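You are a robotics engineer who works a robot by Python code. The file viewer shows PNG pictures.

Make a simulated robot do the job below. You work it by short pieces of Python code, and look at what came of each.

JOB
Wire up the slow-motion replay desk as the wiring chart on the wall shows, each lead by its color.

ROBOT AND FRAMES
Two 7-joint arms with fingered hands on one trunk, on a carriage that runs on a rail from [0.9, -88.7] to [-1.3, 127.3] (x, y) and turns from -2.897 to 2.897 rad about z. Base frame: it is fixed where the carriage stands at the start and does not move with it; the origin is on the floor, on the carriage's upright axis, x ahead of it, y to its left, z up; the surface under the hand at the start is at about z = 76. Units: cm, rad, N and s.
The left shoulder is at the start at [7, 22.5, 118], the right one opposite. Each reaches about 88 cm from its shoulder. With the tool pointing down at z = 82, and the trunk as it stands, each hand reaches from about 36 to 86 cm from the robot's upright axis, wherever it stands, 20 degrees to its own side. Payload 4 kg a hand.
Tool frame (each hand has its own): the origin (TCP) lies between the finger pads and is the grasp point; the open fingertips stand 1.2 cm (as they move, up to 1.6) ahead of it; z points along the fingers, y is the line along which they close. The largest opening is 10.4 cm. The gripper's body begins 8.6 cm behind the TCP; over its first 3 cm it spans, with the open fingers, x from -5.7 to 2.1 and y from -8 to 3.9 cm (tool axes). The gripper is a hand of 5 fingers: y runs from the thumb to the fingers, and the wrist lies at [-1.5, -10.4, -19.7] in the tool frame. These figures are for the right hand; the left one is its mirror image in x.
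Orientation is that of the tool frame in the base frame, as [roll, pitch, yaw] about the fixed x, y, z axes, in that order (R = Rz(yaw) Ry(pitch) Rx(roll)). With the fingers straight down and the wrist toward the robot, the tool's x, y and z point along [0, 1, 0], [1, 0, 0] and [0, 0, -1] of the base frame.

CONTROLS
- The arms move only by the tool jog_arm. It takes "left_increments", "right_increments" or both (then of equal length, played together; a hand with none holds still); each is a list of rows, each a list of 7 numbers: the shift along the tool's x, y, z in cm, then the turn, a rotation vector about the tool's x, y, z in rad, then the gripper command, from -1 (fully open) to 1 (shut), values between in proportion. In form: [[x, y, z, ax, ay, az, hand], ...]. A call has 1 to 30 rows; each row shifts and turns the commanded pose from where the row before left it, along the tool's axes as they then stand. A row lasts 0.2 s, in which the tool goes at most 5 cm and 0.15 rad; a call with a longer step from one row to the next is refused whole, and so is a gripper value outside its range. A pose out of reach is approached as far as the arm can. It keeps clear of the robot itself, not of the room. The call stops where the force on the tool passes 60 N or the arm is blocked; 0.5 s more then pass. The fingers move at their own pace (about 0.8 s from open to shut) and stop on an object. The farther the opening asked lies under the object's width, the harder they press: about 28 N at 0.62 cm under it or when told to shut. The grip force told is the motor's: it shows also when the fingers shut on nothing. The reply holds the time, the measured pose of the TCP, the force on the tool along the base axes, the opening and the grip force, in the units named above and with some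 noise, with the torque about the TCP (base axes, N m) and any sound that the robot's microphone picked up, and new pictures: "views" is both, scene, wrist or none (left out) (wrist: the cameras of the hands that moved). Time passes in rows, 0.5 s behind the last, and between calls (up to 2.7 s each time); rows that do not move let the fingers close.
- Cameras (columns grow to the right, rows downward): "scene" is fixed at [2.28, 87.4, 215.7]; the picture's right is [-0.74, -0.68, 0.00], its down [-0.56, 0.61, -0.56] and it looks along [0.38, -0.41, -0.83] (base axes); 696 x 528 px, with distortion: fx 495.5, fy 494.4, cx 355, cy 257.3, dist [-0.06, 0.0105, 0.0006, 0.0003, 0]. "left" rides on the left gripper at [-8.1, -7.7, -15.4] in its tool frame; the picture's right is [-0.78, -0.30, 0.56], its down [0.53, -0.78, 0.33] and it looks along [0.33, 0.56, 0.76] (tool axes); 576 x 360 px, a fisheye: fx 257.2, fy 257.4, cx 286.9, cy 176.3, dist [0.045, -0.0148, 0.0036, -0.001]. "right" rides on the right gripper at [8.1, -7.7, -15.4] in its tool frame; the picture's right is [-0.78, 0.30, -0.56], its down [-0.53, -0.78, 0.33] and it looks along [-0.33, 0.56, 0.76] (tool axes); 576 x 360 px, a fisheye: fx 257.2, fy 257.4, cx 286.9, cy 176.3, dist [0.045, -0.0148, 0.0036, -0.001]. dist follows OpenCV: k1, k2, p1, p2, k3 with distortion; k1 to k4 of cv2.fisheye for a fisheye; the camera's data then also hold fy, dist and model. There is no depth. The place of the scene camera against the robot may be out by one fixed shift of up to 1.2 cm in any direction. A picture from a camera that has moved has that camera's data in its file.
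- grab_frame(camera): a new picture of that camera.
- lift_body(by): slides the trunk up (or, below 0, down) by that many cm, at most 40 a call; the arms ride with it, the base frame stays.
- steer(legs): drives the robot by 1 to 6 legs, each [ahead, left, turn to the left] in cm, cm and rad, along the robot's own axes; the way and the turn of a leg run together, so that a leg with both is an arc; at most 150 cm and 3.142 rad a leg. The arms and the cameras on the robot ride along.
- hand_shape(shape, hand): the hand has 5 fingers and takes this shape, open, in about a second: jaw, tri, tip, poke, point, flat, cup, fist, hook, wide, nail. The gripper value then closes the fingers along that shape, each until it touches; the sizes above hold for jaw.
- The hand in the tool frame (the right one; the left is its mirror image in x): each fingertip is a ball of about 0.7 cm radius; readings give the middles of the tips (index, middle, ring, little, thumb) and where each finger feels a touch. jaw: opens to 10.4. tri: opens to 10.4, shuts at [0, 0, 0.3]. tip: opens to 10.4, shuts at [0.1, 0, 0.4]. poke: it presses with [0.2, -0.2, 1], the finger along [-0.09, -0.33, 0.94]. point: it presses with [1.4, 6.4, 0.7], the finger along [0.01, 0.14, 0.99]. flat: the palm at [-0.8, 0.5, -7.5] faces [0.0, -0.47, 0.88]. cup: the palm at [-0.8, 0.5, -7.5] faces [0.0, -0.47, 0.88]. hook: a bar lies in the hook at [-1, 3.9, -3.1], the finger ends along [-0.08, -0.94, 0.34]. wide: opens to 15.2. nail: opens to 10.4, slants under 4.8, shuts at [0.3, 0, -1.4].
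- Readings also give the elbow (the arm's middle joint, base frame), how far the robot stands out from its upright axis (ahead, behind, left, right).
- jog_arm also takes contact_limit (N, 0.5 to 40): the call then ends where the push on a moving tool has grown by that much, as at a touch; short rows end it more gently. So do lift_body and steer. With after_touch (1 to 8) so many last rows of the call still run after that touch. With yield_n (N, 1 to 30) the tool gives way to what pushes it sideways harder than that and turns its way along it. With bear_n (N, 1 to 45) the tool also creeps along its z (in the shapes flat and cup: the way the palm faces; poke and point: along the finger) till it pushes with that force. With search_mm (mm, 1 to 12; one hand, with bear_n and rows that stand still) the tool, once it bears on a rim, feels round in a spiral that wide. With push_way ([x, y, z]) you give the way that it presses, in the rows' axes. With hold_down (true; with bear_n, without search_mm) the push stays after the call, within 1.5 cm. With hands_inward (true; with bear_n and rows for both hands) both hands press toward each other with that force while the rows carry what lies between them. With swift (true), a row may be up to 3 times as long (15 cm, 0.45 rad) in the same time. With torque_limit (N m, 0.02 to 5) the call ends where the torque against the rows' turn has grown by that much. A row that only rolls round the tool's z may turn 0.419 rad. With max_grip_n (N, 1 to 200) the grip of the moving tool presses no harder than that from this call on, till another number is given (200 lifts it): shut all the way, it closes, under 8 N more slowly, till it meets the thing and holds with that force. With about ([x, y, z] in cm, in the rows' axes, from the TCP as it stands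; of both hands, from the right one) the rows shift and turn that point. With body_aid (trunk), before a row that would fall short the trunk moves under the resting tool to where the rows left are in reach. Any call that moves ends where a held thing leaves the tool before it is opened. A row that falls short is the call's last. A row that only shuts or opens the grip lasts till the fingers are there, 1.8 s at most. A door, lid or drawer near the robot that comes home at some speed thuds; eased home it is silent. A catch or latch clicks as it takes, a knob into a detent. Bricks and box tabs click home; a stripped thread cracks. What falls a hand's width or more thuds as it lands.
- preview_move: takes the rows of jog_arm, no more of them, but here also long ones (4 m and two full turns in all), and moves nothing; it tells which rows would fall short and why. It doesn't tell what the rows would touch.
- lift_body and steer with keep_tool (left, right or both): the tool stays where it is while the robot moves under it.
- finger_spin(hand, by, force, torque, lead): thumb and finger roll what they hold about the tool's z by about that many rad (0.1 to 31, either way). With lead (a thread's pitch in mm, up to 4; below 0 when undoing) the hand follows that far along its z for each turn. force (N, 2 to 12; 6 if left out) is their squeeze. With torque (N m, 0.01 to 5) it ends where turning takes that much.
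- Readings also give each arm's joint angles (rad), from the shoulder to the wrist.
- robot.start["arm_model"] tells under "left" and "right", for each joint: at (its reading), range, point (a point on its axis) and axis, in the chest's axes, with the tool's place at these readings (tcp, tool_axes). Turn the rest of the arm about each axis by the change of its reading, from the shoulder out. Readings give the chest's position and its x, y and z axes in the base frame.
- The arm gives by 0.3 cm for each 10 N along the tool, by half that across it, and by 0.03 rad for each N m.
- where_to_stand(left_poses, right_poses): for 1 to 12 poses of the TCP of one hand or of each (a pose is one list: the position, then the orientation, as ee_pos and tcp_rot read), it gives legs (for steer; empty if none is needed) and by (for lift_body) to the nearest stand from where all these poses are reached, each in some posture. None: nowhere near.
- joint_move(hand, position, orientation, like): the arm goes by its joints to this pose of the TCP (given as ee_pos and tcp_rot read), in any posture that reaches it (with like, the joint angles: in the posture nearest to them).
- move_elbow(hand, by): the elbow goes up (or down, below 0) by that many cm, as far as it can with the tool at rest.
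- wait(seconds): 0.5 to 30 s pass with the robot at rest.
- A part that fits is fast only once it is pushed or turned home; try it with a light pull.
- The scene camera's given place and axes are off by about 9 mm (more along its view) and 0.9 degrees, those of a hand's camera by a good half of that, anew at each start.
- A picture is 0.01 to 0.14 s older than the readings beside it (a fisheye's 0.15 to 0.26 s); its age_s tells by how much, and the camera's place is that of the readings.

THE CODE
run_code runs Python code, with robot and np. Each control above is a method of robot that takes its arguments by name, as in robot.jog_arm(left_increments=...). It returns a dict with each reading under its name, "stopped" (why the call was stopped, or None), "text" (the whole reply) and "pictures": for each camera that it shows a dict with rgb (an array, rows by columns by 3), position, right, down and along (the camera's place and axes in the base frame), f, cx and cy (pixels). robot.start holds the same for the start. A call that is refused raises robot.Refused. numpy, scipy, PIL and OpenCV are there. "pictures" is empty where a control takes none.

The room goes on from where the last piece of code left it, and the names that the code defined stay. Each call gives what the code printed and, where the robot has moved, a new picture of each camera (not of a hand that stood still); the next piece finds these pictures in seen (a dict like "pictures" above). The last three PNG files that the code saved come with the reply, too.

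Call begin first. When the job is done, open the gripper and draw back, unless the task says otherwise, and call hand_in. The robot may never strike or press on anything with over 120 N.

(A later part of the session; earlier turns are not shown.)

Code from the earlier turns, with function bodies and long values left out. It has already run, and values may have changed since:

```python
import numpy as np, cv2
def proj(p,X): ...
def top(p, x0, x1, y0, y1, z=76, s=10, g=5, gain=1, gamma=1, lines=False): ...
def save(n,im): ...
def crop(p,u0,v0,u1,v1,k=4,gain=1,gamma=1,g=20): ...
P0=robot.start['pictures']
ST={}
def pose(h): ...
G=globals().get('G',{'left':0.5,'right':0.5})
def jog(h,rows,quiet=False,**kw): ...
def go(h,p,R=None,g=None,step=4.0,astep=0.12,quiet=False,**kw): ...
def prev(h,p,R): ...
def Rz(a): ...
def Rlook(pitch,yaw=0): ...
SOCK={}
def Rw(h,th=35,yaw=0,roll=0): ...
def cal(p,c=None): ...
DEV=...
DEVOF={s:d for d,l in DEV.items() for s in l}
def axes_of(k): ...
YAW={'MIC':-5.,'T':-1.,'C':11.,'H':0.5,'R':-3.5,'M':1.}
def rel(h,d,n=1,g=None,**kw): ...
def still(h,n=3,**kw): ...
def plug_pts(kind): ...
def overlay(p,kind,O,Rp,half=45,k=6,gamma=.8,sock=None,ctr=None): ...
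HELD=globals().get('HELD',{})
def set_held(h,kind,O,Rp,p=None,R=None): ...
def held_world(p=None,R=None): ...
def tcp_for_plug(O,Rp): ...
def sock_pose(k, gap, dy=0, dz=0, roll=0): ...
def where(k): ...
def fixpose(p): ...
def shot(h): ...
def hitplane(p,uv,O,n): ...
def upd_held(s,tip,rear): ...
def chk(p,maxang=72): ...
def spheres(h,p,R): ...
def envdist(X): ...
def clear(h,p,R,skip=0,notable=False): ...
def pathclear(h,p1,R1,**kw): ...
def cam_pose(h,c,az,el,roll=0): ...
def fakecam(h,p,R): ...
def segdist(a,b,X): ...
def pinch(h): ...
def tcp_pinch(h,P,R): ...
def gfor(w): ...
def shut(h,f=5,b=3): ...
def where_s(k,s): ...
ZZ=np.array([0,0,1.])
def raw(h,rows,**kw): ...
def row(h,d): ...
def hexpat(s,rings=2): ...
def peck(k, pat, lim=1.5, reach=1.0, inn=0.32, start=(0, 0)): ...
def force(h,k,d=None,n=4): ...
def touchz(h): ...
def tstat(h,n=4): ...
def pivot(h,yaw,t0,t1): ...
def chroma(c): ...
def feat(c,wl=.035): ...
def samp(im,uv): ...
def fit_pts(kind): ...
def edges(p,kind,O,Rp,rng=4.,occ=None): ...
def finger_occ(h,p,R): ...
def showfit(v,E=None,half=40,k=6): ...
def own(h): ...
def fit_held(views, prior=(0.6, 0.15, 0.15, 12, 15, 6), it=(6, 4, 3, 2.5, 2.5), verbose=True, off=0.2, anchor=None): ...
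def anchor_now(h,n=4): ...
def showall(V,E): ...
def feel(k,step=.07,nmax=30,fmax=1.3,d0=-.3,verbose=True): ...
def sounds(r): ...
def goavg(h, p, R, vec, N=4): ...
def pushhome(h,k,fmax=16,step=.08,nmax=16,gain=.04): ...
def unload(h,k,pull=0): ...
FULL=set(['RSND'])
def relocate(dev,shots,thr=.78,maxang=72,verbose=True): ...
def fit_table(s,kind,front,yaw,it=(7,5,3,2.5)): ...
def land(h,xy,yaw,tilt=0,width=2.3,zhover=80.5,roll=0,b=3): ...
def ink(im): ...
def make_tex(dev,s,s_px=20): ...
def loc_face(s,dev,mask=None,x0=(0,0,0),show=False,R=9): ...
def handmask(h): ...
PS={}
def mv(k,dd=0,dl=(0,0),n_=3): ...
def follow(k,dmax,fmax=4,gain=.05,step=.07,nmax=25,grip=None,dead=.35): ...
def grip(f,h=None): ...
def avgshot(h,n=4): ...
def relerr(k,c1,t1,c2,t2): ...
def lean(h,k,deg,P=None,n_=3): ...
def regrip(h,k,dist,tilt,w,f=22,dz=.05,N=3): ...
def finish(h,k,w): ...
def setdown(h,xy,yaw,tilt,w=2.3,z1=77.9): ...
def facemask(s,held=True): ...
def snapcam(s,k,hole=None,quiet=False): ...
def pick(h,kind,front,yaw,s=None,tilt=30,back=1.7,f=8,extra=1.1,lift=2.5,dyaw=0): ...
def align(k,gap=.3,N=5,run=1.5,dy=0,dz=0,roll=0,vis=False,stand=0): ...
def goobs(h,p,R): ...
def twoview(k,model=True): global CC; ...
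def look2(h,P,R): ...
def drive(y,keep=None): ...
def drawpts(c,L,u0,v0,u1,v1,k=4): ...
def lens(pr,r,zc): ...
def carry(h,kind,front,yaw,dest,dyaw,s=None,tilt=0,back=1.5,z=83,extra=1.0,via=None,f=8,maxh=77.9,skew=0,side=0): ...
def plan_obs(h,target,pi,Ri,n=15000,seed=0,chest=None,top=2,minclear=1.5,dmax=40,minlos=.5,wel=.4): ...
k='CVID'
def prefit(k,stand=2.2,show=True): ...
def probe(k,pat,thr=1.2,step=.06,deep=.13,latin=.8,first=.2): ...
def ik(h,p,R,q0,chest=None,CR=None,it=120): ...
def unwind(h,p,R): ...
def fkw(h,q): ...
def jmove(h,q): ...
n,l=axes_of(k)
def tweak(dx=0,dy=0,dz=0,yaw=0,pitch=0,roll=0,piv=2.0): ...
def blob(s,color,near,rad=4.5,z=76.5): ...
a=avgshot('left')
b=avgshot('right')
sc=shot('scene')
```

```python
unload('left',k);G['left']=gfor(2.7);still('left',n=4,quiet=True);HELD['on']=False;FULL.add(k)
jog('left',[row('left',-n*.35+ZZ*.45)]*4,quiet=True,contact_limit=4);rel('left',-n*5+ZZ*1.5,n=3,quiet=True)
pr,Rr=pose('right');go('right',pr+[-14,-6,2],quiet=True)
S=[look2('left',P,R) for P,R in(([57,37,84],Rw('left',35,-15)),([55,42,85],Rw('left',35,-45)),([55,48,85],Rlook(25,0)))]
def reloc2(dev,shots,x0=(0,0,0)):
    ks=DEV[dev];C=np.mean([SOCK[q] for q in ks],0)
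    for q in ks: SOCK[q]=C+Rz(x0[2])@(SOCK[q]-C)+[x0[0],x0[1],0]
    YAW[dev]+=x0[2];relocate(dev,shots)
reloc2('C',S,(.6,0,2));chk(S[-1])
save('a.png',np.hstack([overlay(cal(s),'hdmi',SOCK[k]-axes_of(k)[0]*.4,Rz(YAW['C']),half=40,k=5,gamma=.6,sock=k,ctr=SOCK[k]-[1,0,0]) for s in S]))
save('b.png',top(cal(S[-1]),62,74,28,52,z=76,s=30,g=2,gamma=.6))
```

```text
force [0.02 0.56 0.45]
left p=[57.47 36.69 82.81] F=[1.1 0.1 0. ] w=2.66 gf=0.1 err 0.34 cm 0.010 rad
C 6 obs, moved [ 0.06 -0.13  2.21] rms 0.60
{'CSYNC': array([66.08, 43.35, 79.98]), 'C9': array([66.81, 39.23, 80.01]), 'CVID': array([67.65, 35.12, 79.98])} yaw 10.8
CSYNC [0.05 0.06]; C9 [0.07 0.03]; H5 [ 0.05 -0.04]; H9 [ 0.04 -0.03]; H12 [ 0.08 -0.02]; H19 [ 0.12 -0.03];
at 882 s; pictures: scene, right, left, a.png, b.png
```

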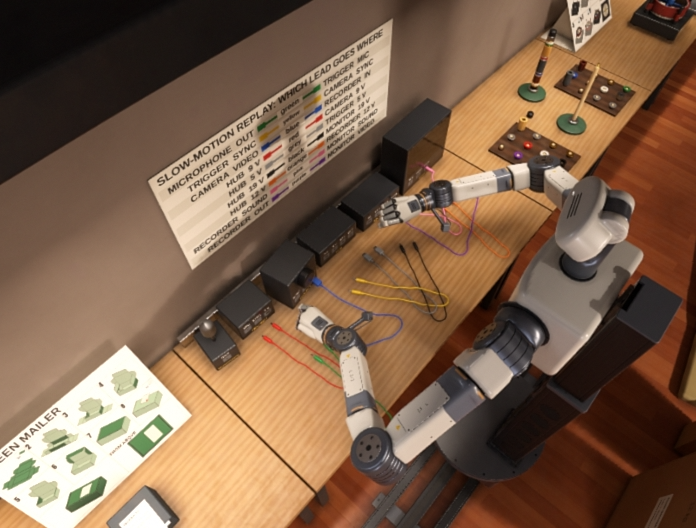

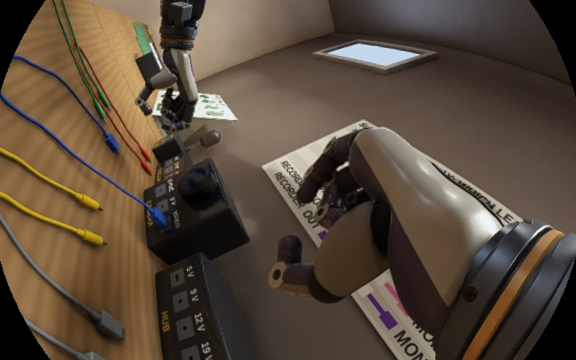

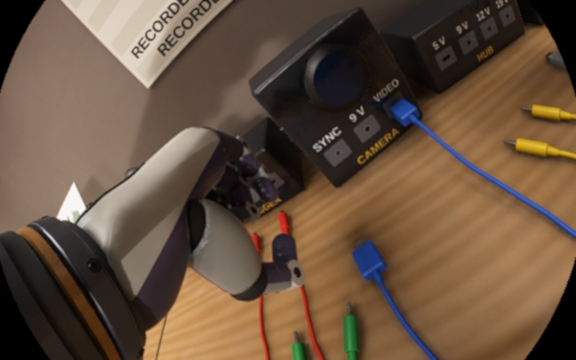

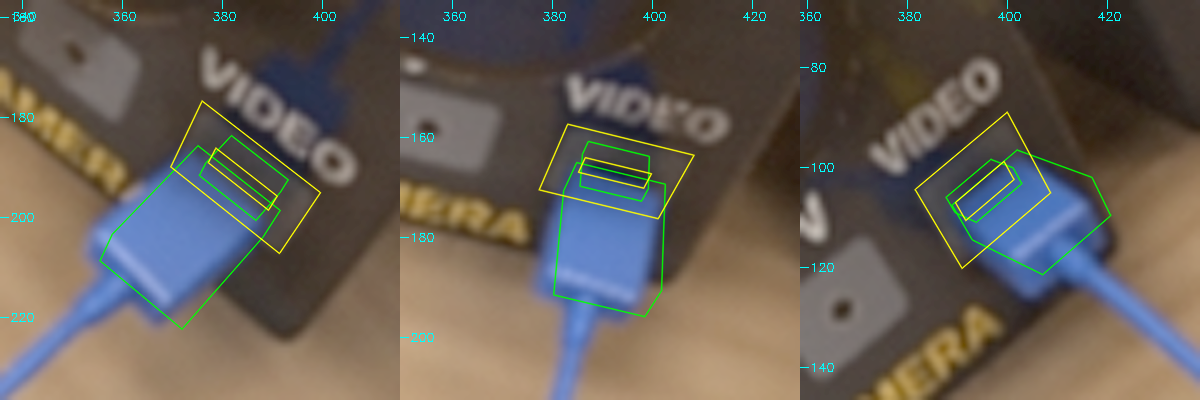

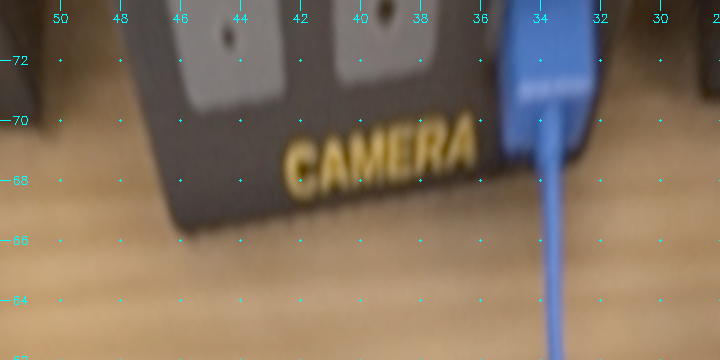

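```python
def follow(k,dmax,fmax=4,gain=.05,step=.07,nmax=25,dead=.35,lim=(.3,.3),ctr=None,quiet=False):
    h=HELD['h'];log=[];F=PS['F'];PS['snap']=False;c0=PS['lat'].copy() if ctr is None else np.array(ctr,float);lim=np.array(lim);Fm=0
    for i in range(nmax):
        s=np.clip(F[1:]*gain*(np.abs(F[1:])>dead),-.08,.08);s=np.clip(PS['lat']+s,c0-lim,c0+lim)-PS['lat']
        if not(-F[0]<fmax and PS['d']<dmax): break
        F=mv(k,step,s);log.append(np.r_[PS['d'],PS['lat'],F,ST[h+'_gripper_width']]);Fm=max(Fm,-F[0])
        if PS['snap']: break
        if Fm>8 and -F[0]<.55*Fm: print('force fell');break
    L=np.array(log)
    if len(L): print('d',L[:,0][[0,-1]],'F',np.round(-L[:,3],1),'lat',L[-1,1:3],'side',L[-1,4:6],'w',L[-1,6])
def regrip(h,k,dist,tilt,w,f=22,dz=.05,N=3,dy=0,above=None):
    n,l=axes_of(k);G[h]=gfor(w);still(h,n=4,quiet=True);HELD['h']=h
    R=Rw(h,tilt,YAW[DEVOF[k]]);P=SOCK[k]-n*dist+[0,0,dz]+l*dy
    if above: go(h,tcp_pinch(h,P+[0,0,above]-n*1.2,R),R,step=2,quiet=True)
    go(h,tcp_pinch(h,P+[0,0,.55],R),R,step=.4,astep=.04,quiet=True,contact_limit=4)
    E=[]
    for i in range(N):
        raw(h,[row(h,[0,0,-.55/N]),row(h,0*n)]);s=shot(h);E.append(s['tcp']+s['R']@pinch(h)-[0,0,.55*(N-1-i)/N])
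    e=np.mean(E,0)-P;raw(h,[row(h,-e),row(h,0*n)])
    G[h]=1.;r=still(h,n=7,max_grip_n=f);PS.update(d=0,lat=np.zeros(2));mv(k,0)
regrip('left',k,2.2,42,2.9,f=19,dy=.12,above=3)
follow(k,1.7,fmax=19,step=.09,gain=.035,dead=.6,lim=(.25,.08))
a=avgshot('left');save('a.png',crop(a,240,160,350,270,k=5,gamma=.6,g=10))
```

```text
left p=[66.19 35.29 78.83] F=[-1.74  0.21  0.46] w=1.41 gf=18.8 | left_touch: [[-0.34, 1.04, -0.95], -, -, -, [-0.51, -1.09, -0.99]]
d [0.09 1.71] F [ 4.8  5.8  8.2  9.1  9.1 10.8 11.8 13.2 13.4 13.  12.2 13.4 13.5 14.4 14.7 13.4 12.6 12.  13.3] lat [-0.09  0.08] side [0.4  0.99] w 1.4
at 913 s; pictures: scene, left, a.png
```

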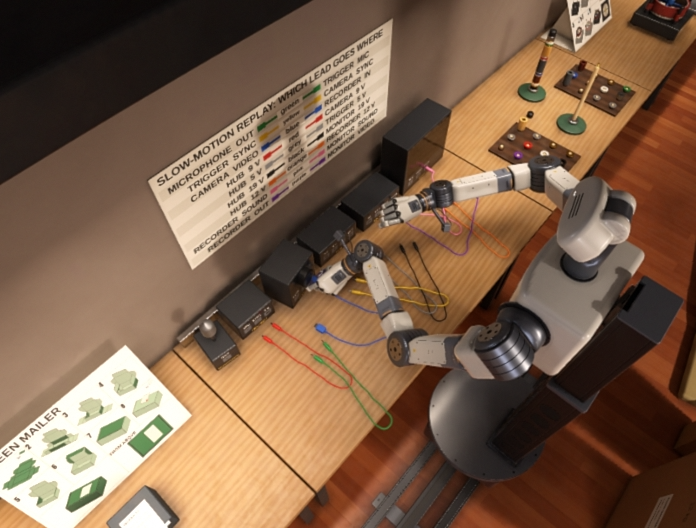

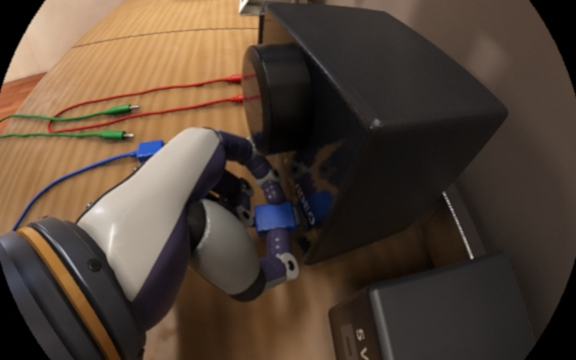

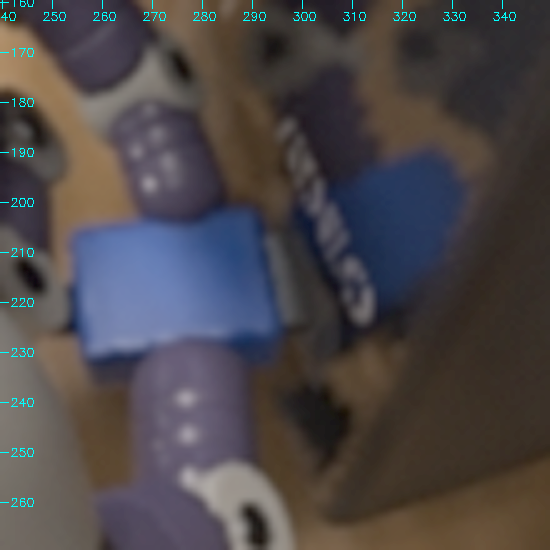

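```python
def release(h,k,w):
    n,l=axes_of(k);unload(h,k);G[h]=gfor(w);still(h,n=4,quiet=True);HELD['on']=False;FULL.add(k)
    jog(h,[row(h,-n*.35+ZZ*.45)]*4,quiet=True,contact_limit=4);rel(h,-n*5+ZZ*1.5,n=3,quiet=True)
aa=a
release('left',k,2.7)
S=[look2('left',P,R) for P,R in(([57,37,84],Rw('left',35,-15)),([55,42,85],Rw('left',35,-45)),([55,48,85],Rlook(25,0)))]
reloc2('C',S,(.7,0,3));chk(S[-1])
save('a.png',np.hstack([overlay(cal(s),'hdmi',SOCK[k]-axes_of(k)[0]*.3,Rz(YAW['C']),half=40,k=5,gamma=.6,sock=k,ctr=SOCK[k]-[1,0,0]) for s in S]))
sc=avgshot('scene')
save('b.png',np.hstack([top(cal(aa),64,88,24,44,z=76,s=22,g=2,gamma=.5),top(cal(sc),64,88,24,52,z=91.1,s=22,g=2,gamma=.6)]))
```

```text
force [-0.65 -0.66 -0.23]
C 6 obs, moved [-0.09  0.01 -0.65] rms 0.46
{'CSYNC': array([66.52, 43.32, 79.98]), 'C9': array([67.42, 39.24, 80.01]), 'CVID': array([68.43, 35.16, 79.98])} yaw 13.1
CSYNC [ 0.02 -0.01]; C9 [ 0.01 -0.04]; H5 [ 0.05 -0.04]; H9 [ 0.04 -0.03]; H12 [ 0.06 -0.02]; H19 [ 0.1  -0.03];
at 928 s; pictures: scene, left, a.png, b.png
```

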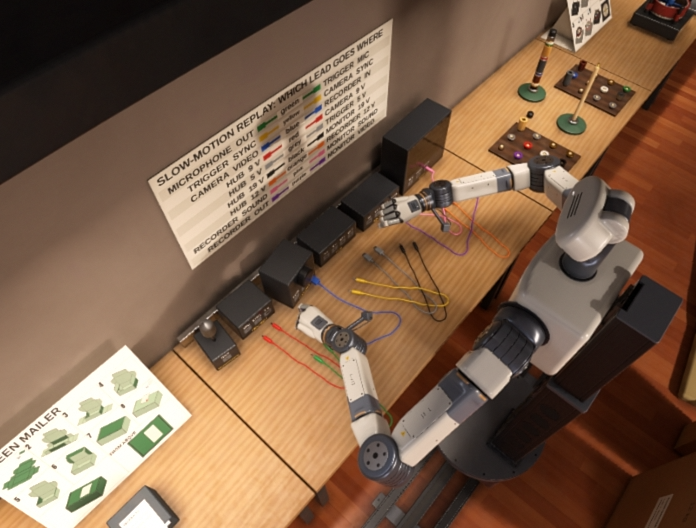

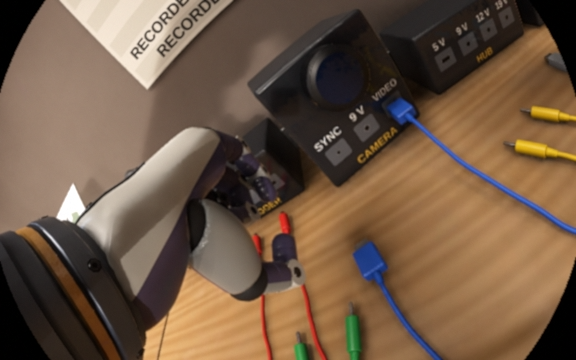

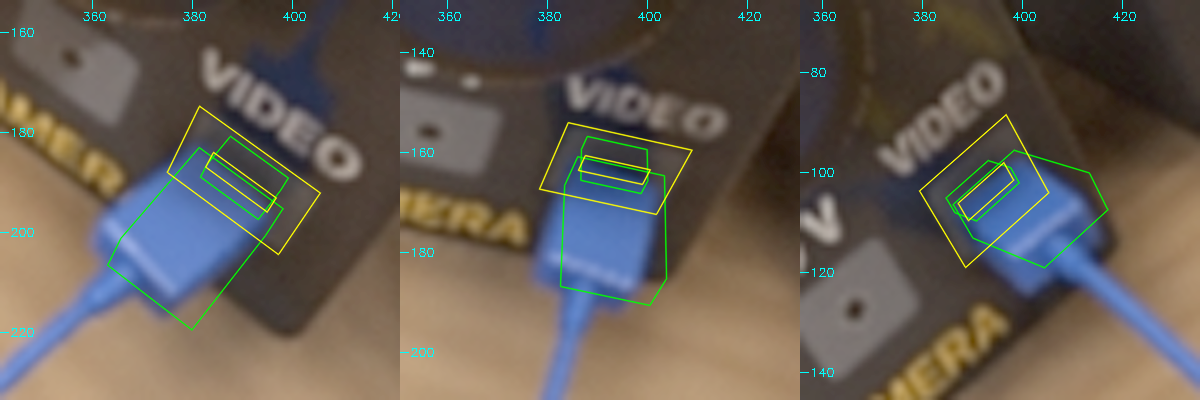

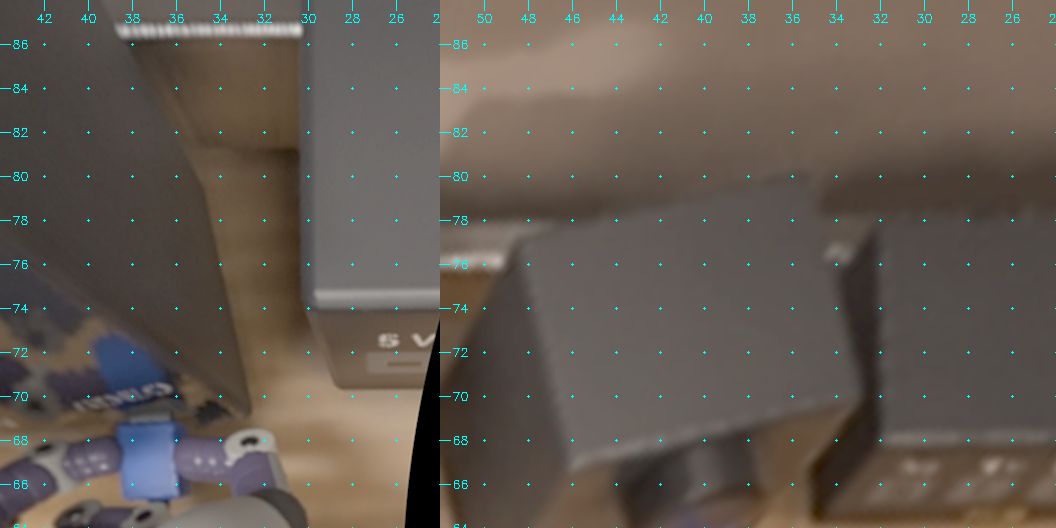

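```python
import inspect
sc=shot('scene');a=avgshot('left',3);b=avgshot('right',3)
save('a.png',top(cal(sc),35,88,-40,85,z=76.5,s=8))
save('b.png',np.hstack([a['rgb'],b['rgb']]))
c=cal(a);u,v=proj(c,SOCK['CVID']);print(u,v)
save('c.png',crop(a,int(u-70),int(v-50),int(u+70),int(v+50),k=6,gamma=.7))
print(pose('left'),pose('right'),ST['chest position'])
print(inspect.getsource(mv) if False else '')
```

```text
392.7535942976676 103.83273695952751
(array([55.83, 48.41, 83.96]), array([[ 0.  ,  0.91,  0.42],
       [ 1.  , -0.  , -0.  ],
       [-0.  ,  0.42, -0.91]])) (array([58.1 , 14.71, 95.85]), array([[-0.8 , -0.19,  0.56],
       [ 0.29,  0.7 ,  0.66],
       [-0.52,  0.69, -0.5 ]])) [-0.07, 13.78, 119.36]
at 928 s; pictures: a.png, b.png, c.png
```

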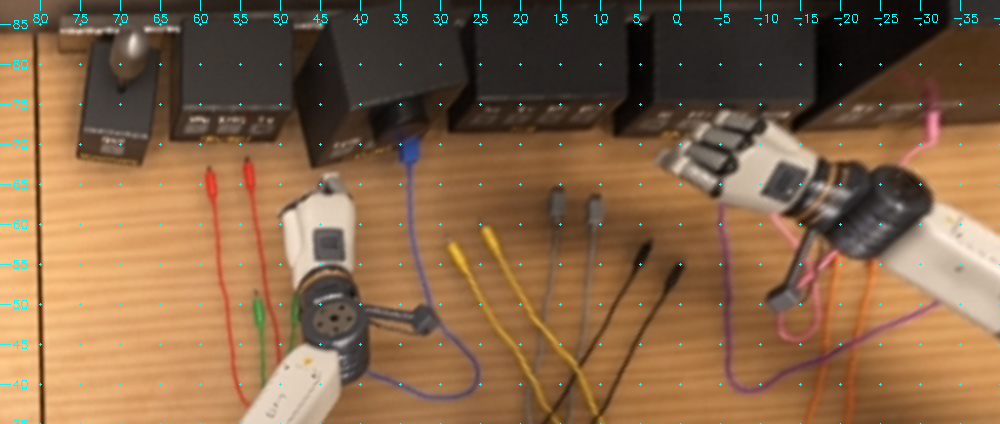

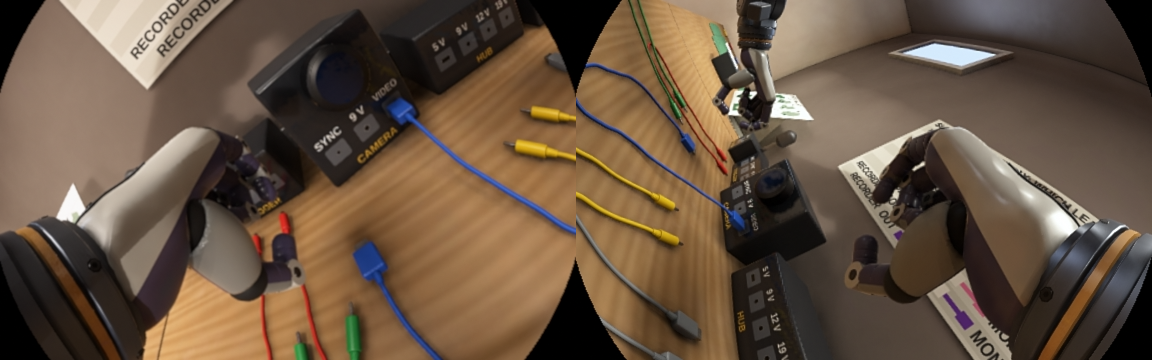

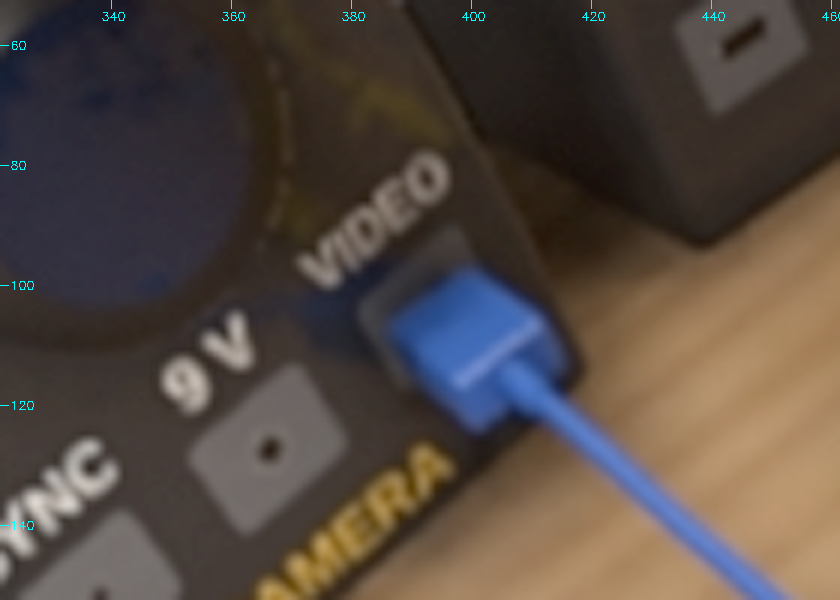

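```python
k='CVID';h='left';n,l=axes_of(k)
R=Rw(h,42,YAW['C']);P=SOCK[k]-n*2.1+[0,0,.05]+l*.15
for d in ([0,0,2.5]-n*1.2,[0,0,.55],[0,0,0]):
    p=tcp_pinch(h,P+d,R);print(clear(h,p,R),pathclear(h,p,R) if d[2]>2 else '')
print(prev(h,tcp_pinch(h,P+[0,0,2.5]-n*1.2,R),R))
print(HELD['kind'],HELD['on'],G)
pl,Rl=pose('right');X1,r1=spheres('right',pl,Rl);X2,r2=spheres('left',tcp_pinch(h,P,R),R)
print((np.linalg.norm(X1[:,None]-X2[None],axis=2)-r1[:,None]-r2[None]).min())
```

```text
(0.9, 'lens', 6) (0.9, 'lens', 6)
(0.97, 'lens', 7) 
(1.18, 'lens', 7) 
every row is in reach
left fingertips at the last pose, as now bent (base frame): [[64.6, 36.6, 82.5], [62.3, 33.5, 84.2], [60.6, 32.8, 83.8], [59.3, 32.4, 83.4], [65.5, 32.5, 82.5]]
hdmi False {'left': 0.4807692307692307, 'right': 0.5}
2.3299900788468646
at 928 s; pictures: scene
```

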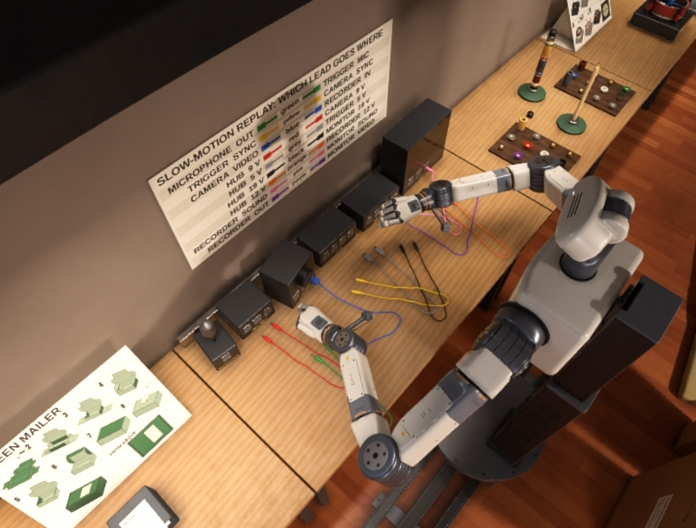

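```python
rel('right',[0,-2,0],n=2,quiet=True)
regrip('left',k,2.1,42,3.3,f=20,dy=.15,above=2.5)
tstat('left',3)
a=avgshot('left',3);b=avgshot('right',3)
ims=[]
for s in (a,b):
    u,v=proj(cal(s),SOCK[k]-n*1.2);ims.append(crop(s,int(u-45),int(v-40),int(u+45),int(v+40),k=7,gamma=.7))
save('a.png',np.hstack(ims));print(PS['F'])
```

```text
left p=[67.04 35.12 78.77] F=[-1.5  -0.95  2.26] w=1.69 gf=20.2 | left_touch: [[-0.06, 1.14, -1.02], -, -, -, [-0.7, -1.04, -0.9]]
touch [-0.1   1.1  -0.97 -0.72 -1.08 -0.9 ] w,gf [ 1.69 20.17] tips [-0.4   1.61 -1.35 -0.35 -1.58 -1.51] others []
[-3.25 -1.15  2.2 ]
at 944 s; pictures: scene, right, left, a.png
```

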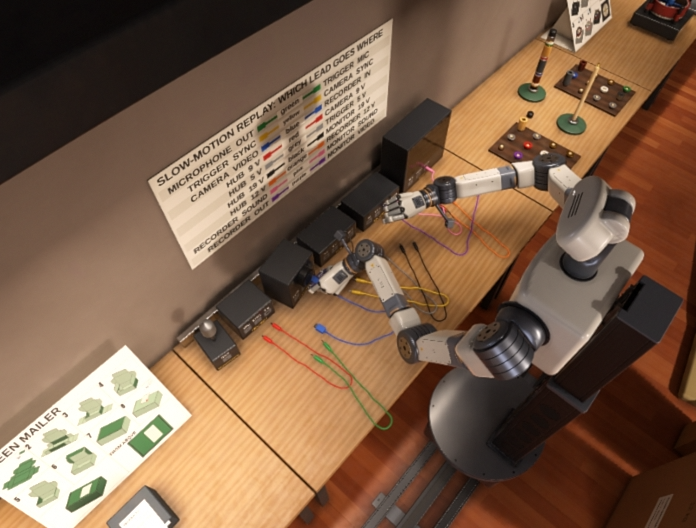

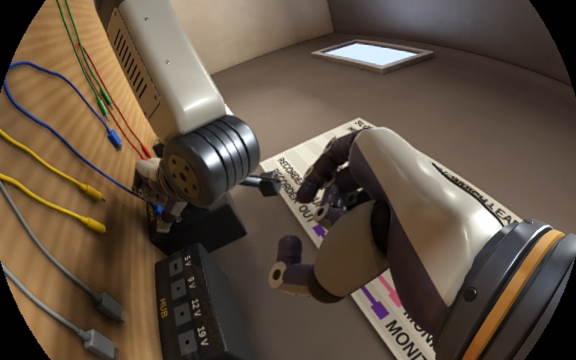

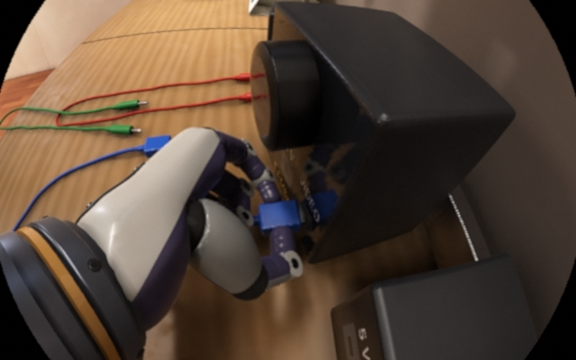

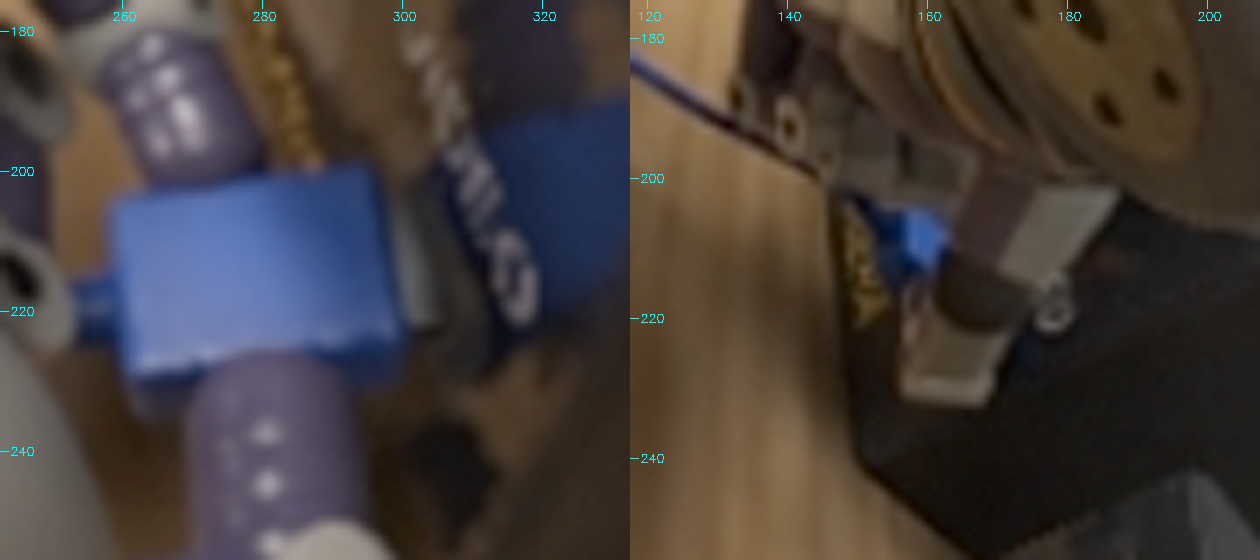

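```python
F=mv(k,-.1,(0,.04));print(F)
def scan(k,ax,step=.06,lim=2.2,nmax=8):
    out=[];c0=PS['lat'][ax]
    for sg in(1,-1):
        for i in range(nmax*(1 if sg==1 else 2)):
            d=np.zeros(2);d[ax]=sg*step;F=mv(k,0,d);out.append((PS['lat'][ax],F[1+ax],F[0]))
            if -sg*F[1+ax]>lim: break
    o=np.array(out);print(np.round(o.T,2));return o
o=scan(k,0)
```

```text
[-3.21 -1.09  2.09]
[[ 0.06  0.   -0.06 -0.12 -0.18 -0.24 -0.3  -0.36 -0.42]
 [-2.55 -1.91 -2.1  -0.67 -0.64  0.49  0.75  2.09  2.89]
 [-0.64 -1.83 -1.69 -2.92 -2.81 -1.16 -0.9  -1.81 -2.1 ]]
at 953 s; pictures: scene
```

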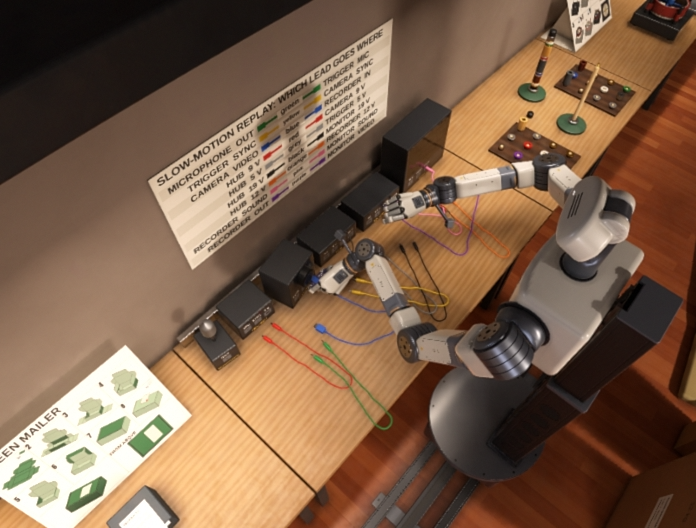

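```python
F=mv(k,0,(-.22-PS['lat'][0],0));print(F)
o=scan(k,1,step=.05,lim=1.6)
```

```text
[-1.07  1.67  2.91]
[[ 0.09  0.14  0.19  0.24  0.29  0.34  0.39  0.44  0.39  0.34  0.29  0.24  0.19]
 [ 1.48  2.17  2.27  1.19  0.39  0.22 -0.09 -0.95 -0.31  0.34  0.8   1.25  2.08]
 [-0.12  1.9   1.83  2.08  2.    2.41  2.44  1.96  3.78  2.94  2.61  2.21  0.93]]
at 966 s; pictures: scene
```

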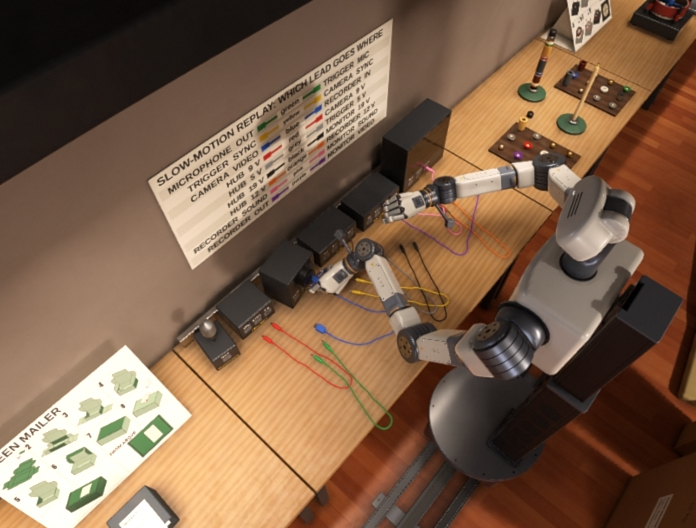

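```python
r=raw('left',[row('left',[0,0,0])]*4);print(r['text']);print([x for x in r.keys()])
```

```text
clock: 967.1
left_ee_pos: [67.05, 35.08, 78.8]
left_tcp_rot: [3.141, 0.733, -2.912]
left_wrist_force: [1.6, -2.3, 1.5]
left_mean force: [1.36, -2.55, 2.18]
left_moment: [0.03, 0.02, -0.01]
left_gripper_width: 1.57
left_grip_force: 20.0
left_shape: nail
left_fingertips: [[-0.29, 1.47, -1.27], [0.89, -0.25, -5.95], [2.45, -0.36, -6.6], [3.7, -0.43, -7.09], [-0.17, -1.62, -1.5]]
left_touch: [[-0.03, 0.99, -0.86], -, -, -, [-0.03, -1.05, -0.92]]
left_joint angles: [0.557, -0.012, -0.471, 1.155, -0.7, -1.58, 2.443]
left_elbow: [26.25, 34.83, 91.37]
right_ee_pos: [58.27, 12.54, 95.8]
right_tcp_rot: [2.202, 0.545, 2.798]
right_wrist_force: [-0.6, 0.3, 0.1]
right_mean force: [-0.22, -0.03, -0.1]
right_moment: [0.0, -0.01, 0.0]
right_gripper_width: 2.7
right_grip_force: 0.1
right_shape: nail
right_fingertips: [[0.19, 1.95, -1.39], [-0.9, -0.41, -4.67], [-2.53, -0.75, -5.58], [-3.56, -0.76, -6.05], [0.13, -2.11, -1.45]]
right_joint angles: [0.984, 0.757, -1.351, 1.634, -0.007, 0.408, 0.572]
right_elbow: [28.65, -30.63, 105.44]
left joints allow a turn about the tool's z of: [6.283, -1.047]
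trunk travel left (down, up): [-68.9, 25.1]
robot x, y, heading: [-0.18, 13.76, -0.005]
stands out: [68.3, 22.8, 135.7, 124.6]
chest position: [-0.27, 13.64, 119.46]
chest axes: [[1.0, -0.0025, 0.0001], [0.0025, 1.0, 0.0004], [-0.0001, -0.0004, 1.0]]
['stopped', 'text', 'clock', 'left_ee_pos', 'left_tcp_rot', 'left_wrist_force', 'left_mean force', 'left_moment', 'left_gripper_width', 'left_grip_force', 'left_shape', 'left_fingertips', 'left_touch', 'left_joint angles', 'left_elbow', 'right_ee_pos', 'right_tcp_rot', 'right_wrist_force', 'right_mean force', 'right_moment', 'right_gripper_width', 'right_grip_force', 'right_shape', 'right_fingertips', 'right_joint angles', 'right_elbow', "left joints allow a turn about the tool's z of", 'trunk travel left (down, up)', 'robot x, y, heading', 'stands out', 'chest position', 'chest axes', 'pictures']
at 967 s; pictures: scene
```

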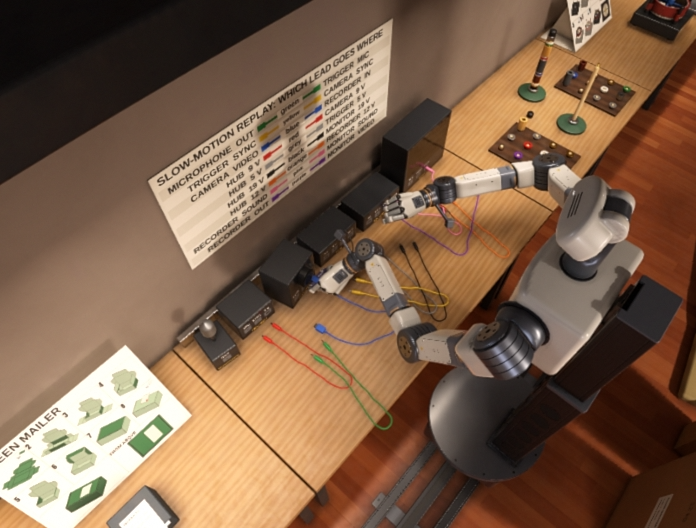

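```python
def wrench(k,dd=0,dl=(0,0),N=2,deep=.25):
    h=HELD['h'];n,l=axes_of(k);B=np.array([n,l,ZZ]);Fs=[];Ms=[];Ps=[]
    for i in range(N):
        F=mv(k,dd,dl) if i==0 else mv(k,0,n_=3)
        Fs.append(F);Ms.append(np.array(ST[h+'_moment'])*100);Ps.append(np.array(ST[h+'_ee_pos']))
        if PS.get('snap'): break
    F=np.mean(Fs,0);M=B@np.mean(Ms,0)+np.cross(B@(np.mean(Ps,0)-SOCK[k]-n*deep),F);return F,M
def seat(k,fmax=12,dmax=1.6,step=.07,nmax=20,arm=2.3,gain=.045,tol=1.0,N=2):
    h=HELD['h'];PS['snap']=False;F,M=wrench(k,N=N);Fm=0
    for i in range(nmax):
        e=np.array([-M[2],M[1]])/arm
        print('d %.2f'%PS['d'],PS['lat'].round(2),'F',F.round(1),'M',M.round(1),'w',ST[h+'_gripper_width'])
        Fm=max(Fm,-F[0])
        if PS['snap'] or PS['d']>dmax or (Fm>8 and -F[0]<.5*Fm): break
        ok=np.abs(e).max()<tol
        if -F[0]>fmax and ok: break
        F,M=wrench(k,step if (np.abs(e).max()<tol*1.6 and -F[0]<fmax) else 0,np.clip(e*gain,-.1,.1),N=N)
    print('snap',PS['snap'])
seat(k,fmax=7,nmax=14)
```

```text
d -0.10 [-0.22  0.19] F [ 0.7 -2.3  1.8] M [-0.5  5.8 -0.5] w 1.57
d -0.10 [-0.21  0.29] F [ 2.2 -2.3  1.4] M [ 2.7  1.2 -2.4] w 1.57
d -0.03 [-0.16  0.31] F [ 0.5 -2.7  0.1] M [-0.2 -2.5  0.8] w 1.56
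d 0.04 [-0.18  0.26] F [-1.6 -1.9  0.1] M [1.2 2.1 3.4] w 1.57
d 0.11 [-0.25  0.31] F [-3.  -0.9 -1. ] M [-2.3  1.3  1.3] w 1.54
d 0.18 [-0.27  0.33] F [-4.9 -0.9 -1.5] M [-3.3  1.6  0.5] w 1.54
d 0.25 [-0.28  0.36] F [-6.2 -0.2 -1.4] M [-3.5  5.4  1.3] w 1.55
d 0.25 [-0.31  0.46] F [-4.7  0.6 -1.2] M [2.2 1.8 1.1] w 1.53
d 0.32 [-0.33  0.5 ] F [-3.8  0.3 -1. ] M [0.2 0.2 2.8] w 1.53
d 0.39 [-0.38  0.5 ] F [-4.   0.2 -1. ] M [-1.2  1.2  0.5] w 1.53
d 0.46 [-0.39  0.52] F [-5.9  1.7 -1.2] M [ 1.3  1.2 -2.3] w 1.53
d 0.53 [-0.35  0.55] F [-6.7  0.9 -1.1] M [0.3 0.7 0.2] w 1.53
d 0.60 [-0.35  0.56] F [-7.8  0.5 -1. ] M [1.9 1.7 2.1] w 1.54
snap False
at 991 s; pictures: scene, left
```

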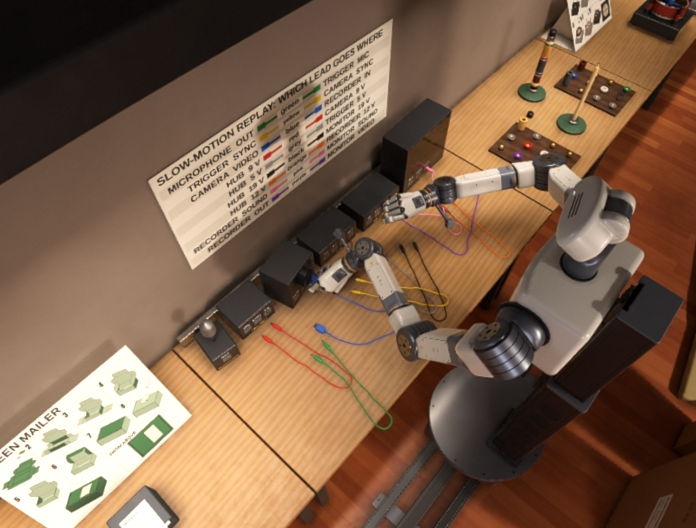

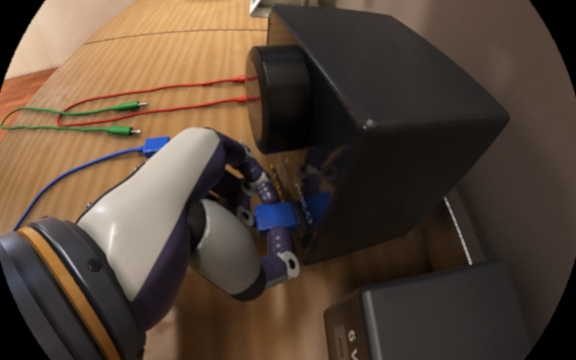

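```python
seat(k,fmax=12.5,nmax=12,step=.06)
a=avgshot('left',3);u,v=proj(cal(a),SOCK[k]-n*1.2);save('a.png',crop(a,int(u-45),int(v-40),int(u+45),int(v+40),k=7,gamma=.7))
```

```text
d 0.60 [-0.35  0.56] F [-8.1  0.7 -0.9] M [ 1.7  0.6 -0.6] w 1.54
d 0.66 [-0.34  0.57] F [-9.2  0.8 -1.2] M [-1.5  0.4  0. ] w 1.54
d 0.72 [-0.34  0.58] F [-9.2  0.6 -1.2] M [-0.2 -2.   0.7] w 1.54
  at 0.78 ['heard: snap']
d 0.78 [-0.36  0.54] F [-9.4  0.1 -1.1] M [ 0.  -2.7 -0.8] w 1.54
snap True
at 997 s; pictures: scene, a.png
```

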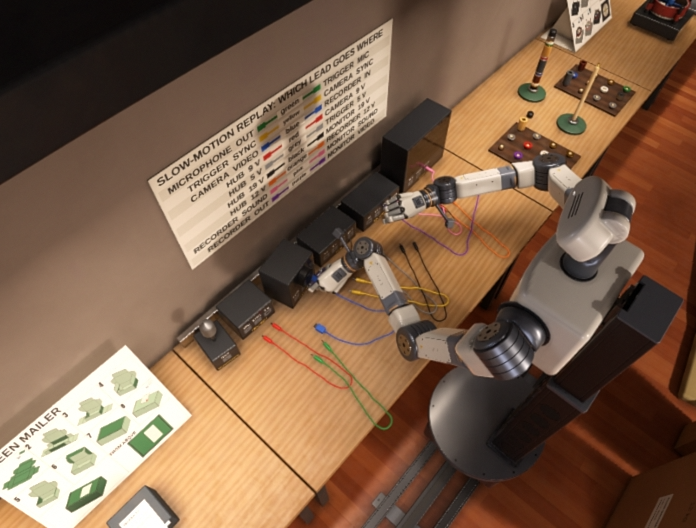

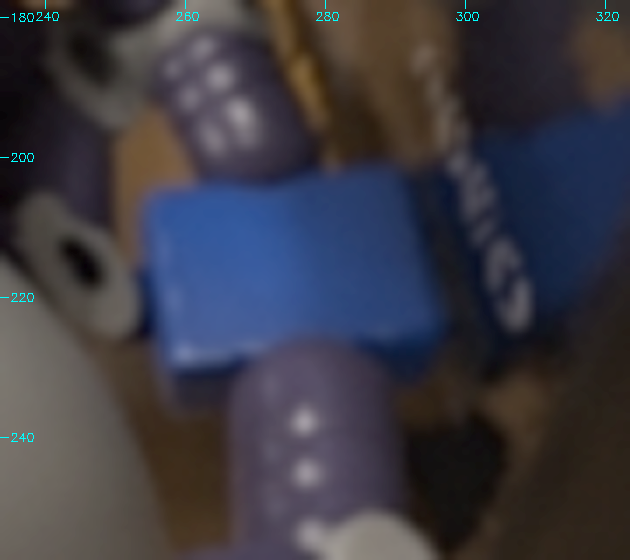

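```python
def finish(h,k,w,pull=2.5):
    n,l=axes_of(k);F=mv(k,.07);print('bottom',F)
    unload(h,k);unload(h,k,pull=pull);unload(h,k);FULL.add(k)
    G[h]=gfor(w);still(h,n=4,quiet=True);jog(h,[row(h,-n*.25+ZZ*.5)]*4,quiet=True,contact_limit=4);rel(h,-n*4+ZZ*2,n=2,quiet=True);HELD['on']=False
finish('left',k,3.3)
s1=look2('left',[55,47,85.5],Rlook(25,0))
s2=avgshot('right',3)
relocate('C',[s1,avgshot('left',3)])
save('a.png',top(cal(s1),42,72,25,65,z=76.5,s=22))
u,v=proj(cal(s2),SOCK[k]-n*1.2);save('b.png',crop(s2,int(u-40),int(v-30),int(u+40),int(v+30),k=8,gamma=.7))
```

```text
bottom [-8.99  0.02 -1.34]
force [-0.47  0.18 -0.21]
force [ 2.47 -0.31 -0.77]
force [-0.04 -0.25  0.18]
C 4 obs, moved [ 0.25 -0.04 -0.85] rms 0.33
{'CSYNC': array([66.84, 43.29, 79.98]), 'C9': array([67.67, 39.2 , 80.01]), 'CVID': array([68.61, 35.11, 79.98])} yaw 12.2
at 1015 s; pictures: scene, left, a.png, b.png
```

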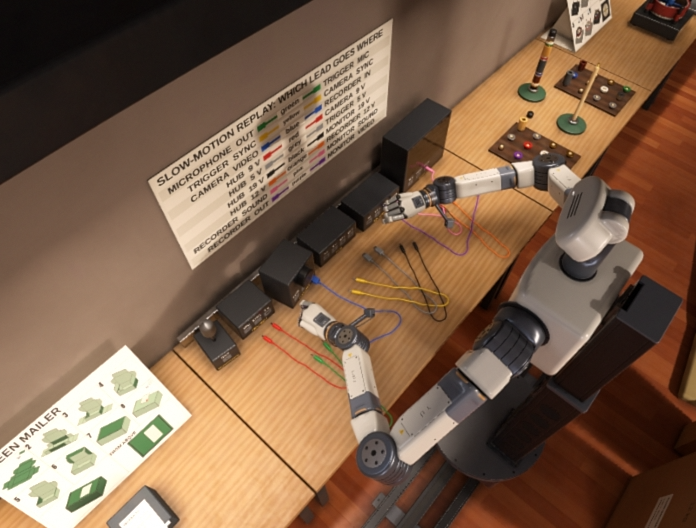

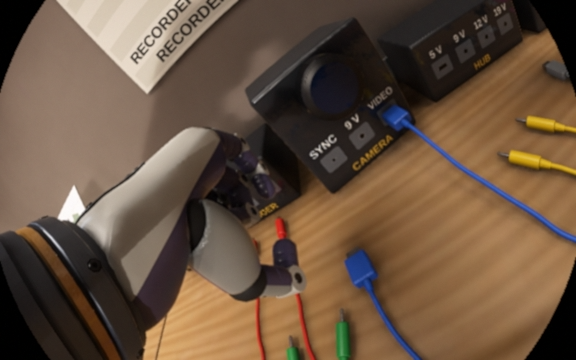

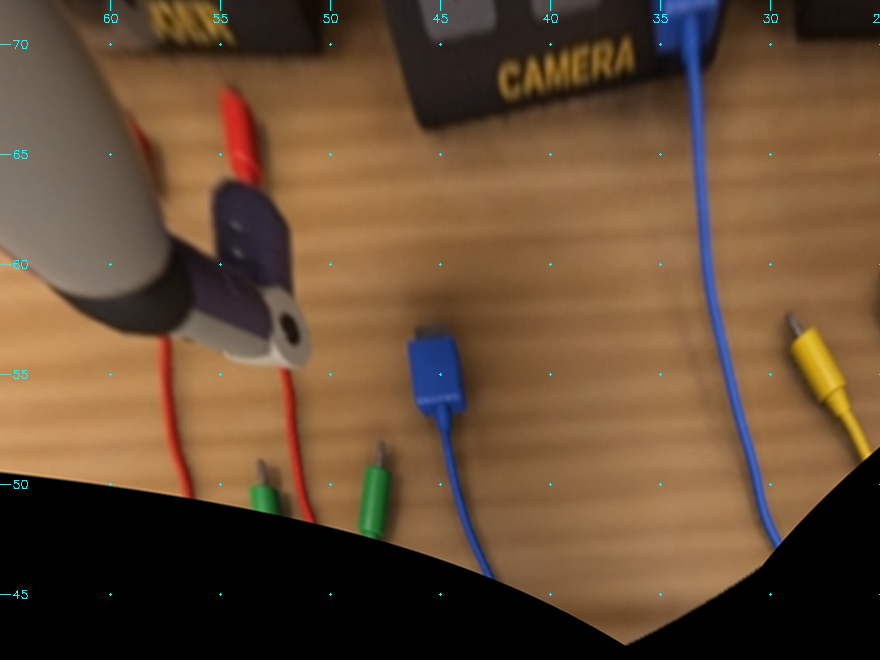

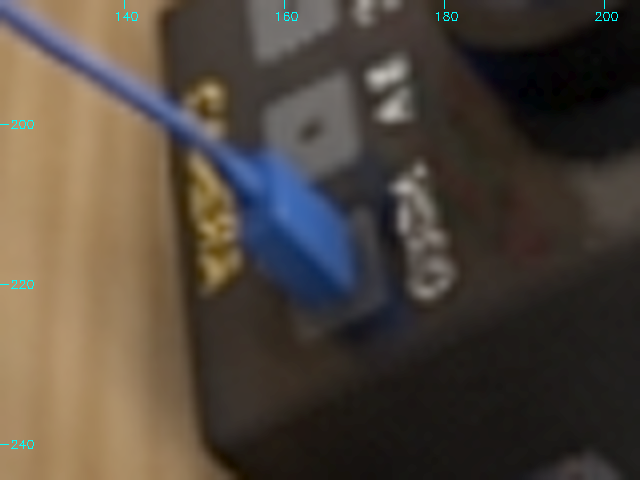

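```python
s=s1;fr,yw=blob(s,'blue',(55.2,45.2))
rel('right',[-3,-12,0],n=4,quiet=True)
R=Rw('left',0,0)
print(prev('left',tcp_pinch('left',[62,30,77],R),R))
print(clear('left',tcp_pinch('left',[62,30,77],R),R,notable=True))
O,yw,E=fit_table(s,'hdmi',fr,yw)
```

```text
blob blue [54.84 45.16] front [56.6  45.48] yaw 10 len 4.0
every row is in reach
left fingertips at the last pose, as now bent (base frame): [[61.8, 32.5, 77.0], [60.7, 29.7, 80.3], [59.1, 29.4, 81.1], [57.9, 29.3, 81.8], [61.8, 27.6, 77.1]]
(3.64, 'lens', 8)
on table: front [56.14 45.27] yaw 6.7 n 42
at 1016 s; pictures: scene, right
```

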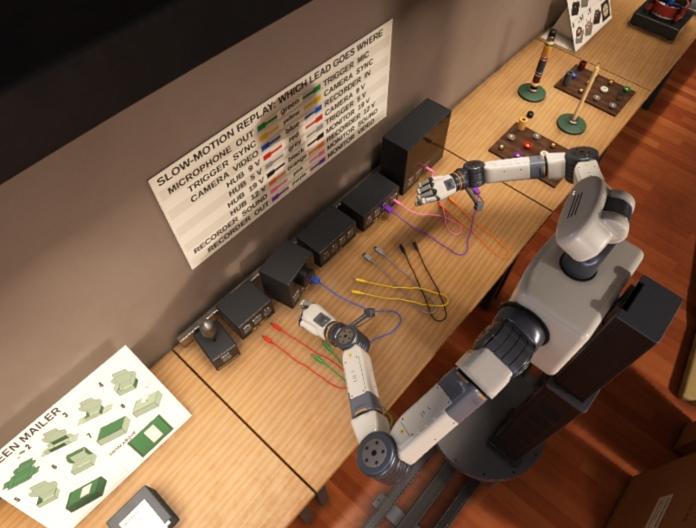

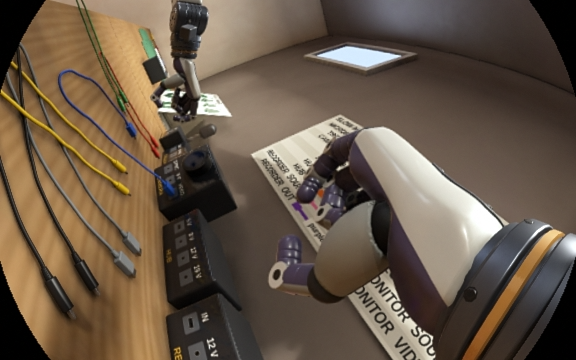

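```python
print(clear('left',tcp_pinch('left',[62,30.3,77],Rw('left',0,-12)),Rw('left',0,-12),notable=True))
ok=carry('left','hdmi',fr,yw,(62,30.3),-12,s=s,tilt=0,back=1.5,z=83.0,extra=1.0,via=[(57,38,83)]);print(ok)
s1=look2('left',[55,44,86],Rlook(22,0))
save('a.png',top(cal(s1),42,72,20,60,z=76.5,s=22))
save('b.png',top(cal(shot('scene')),20,80,-5,80,z=76.5,s=11))
```

```text
(3.07, 'lens', 8)
on table: front [56.12 45.27] yaw 6.5 n 40
left p=[54.4  45.07 75.22] F=[-0.32  0.11  1.65] w=3.09 gf=0.1 | left_touch: [[-0.57, 1.83, -0.72], -, -, -, -]
tips [54.36 47.36 76.69 54.86 42.85 76.73]
left p=[54.41 45.1  75.26] F=[0.01 0.72 2.78] w=1.66 gf=8.1 | left_touch: [[-0.2, 1.1, -0.92], -, -, -, [-0.06, -1.1, -1.17]]
tips [54.6  46.65 76.74 54.87 43.46 76.74]
left p=[54.44 45.21 77.1 ] F=[-0.21 -0.1   0.1 ] w=1.54 gf=7.7 | left_touch: [[-0.16, 1.04, -1.07], -, -, -, [-0.11, -1.02, -1.13]]
left p=[61.77 30.79 81.46] F=[-0.7  0.5 -0.1] w=1.58 gf=8.2 | left_touch: [[-0.08, 1.04, -1.09], -, -, -, [-0.05, -1.17, -1.2]] err 0.33 cm 0.005 rad
True
at 1044 s; pictures: scene, left, a.png, b.png
```

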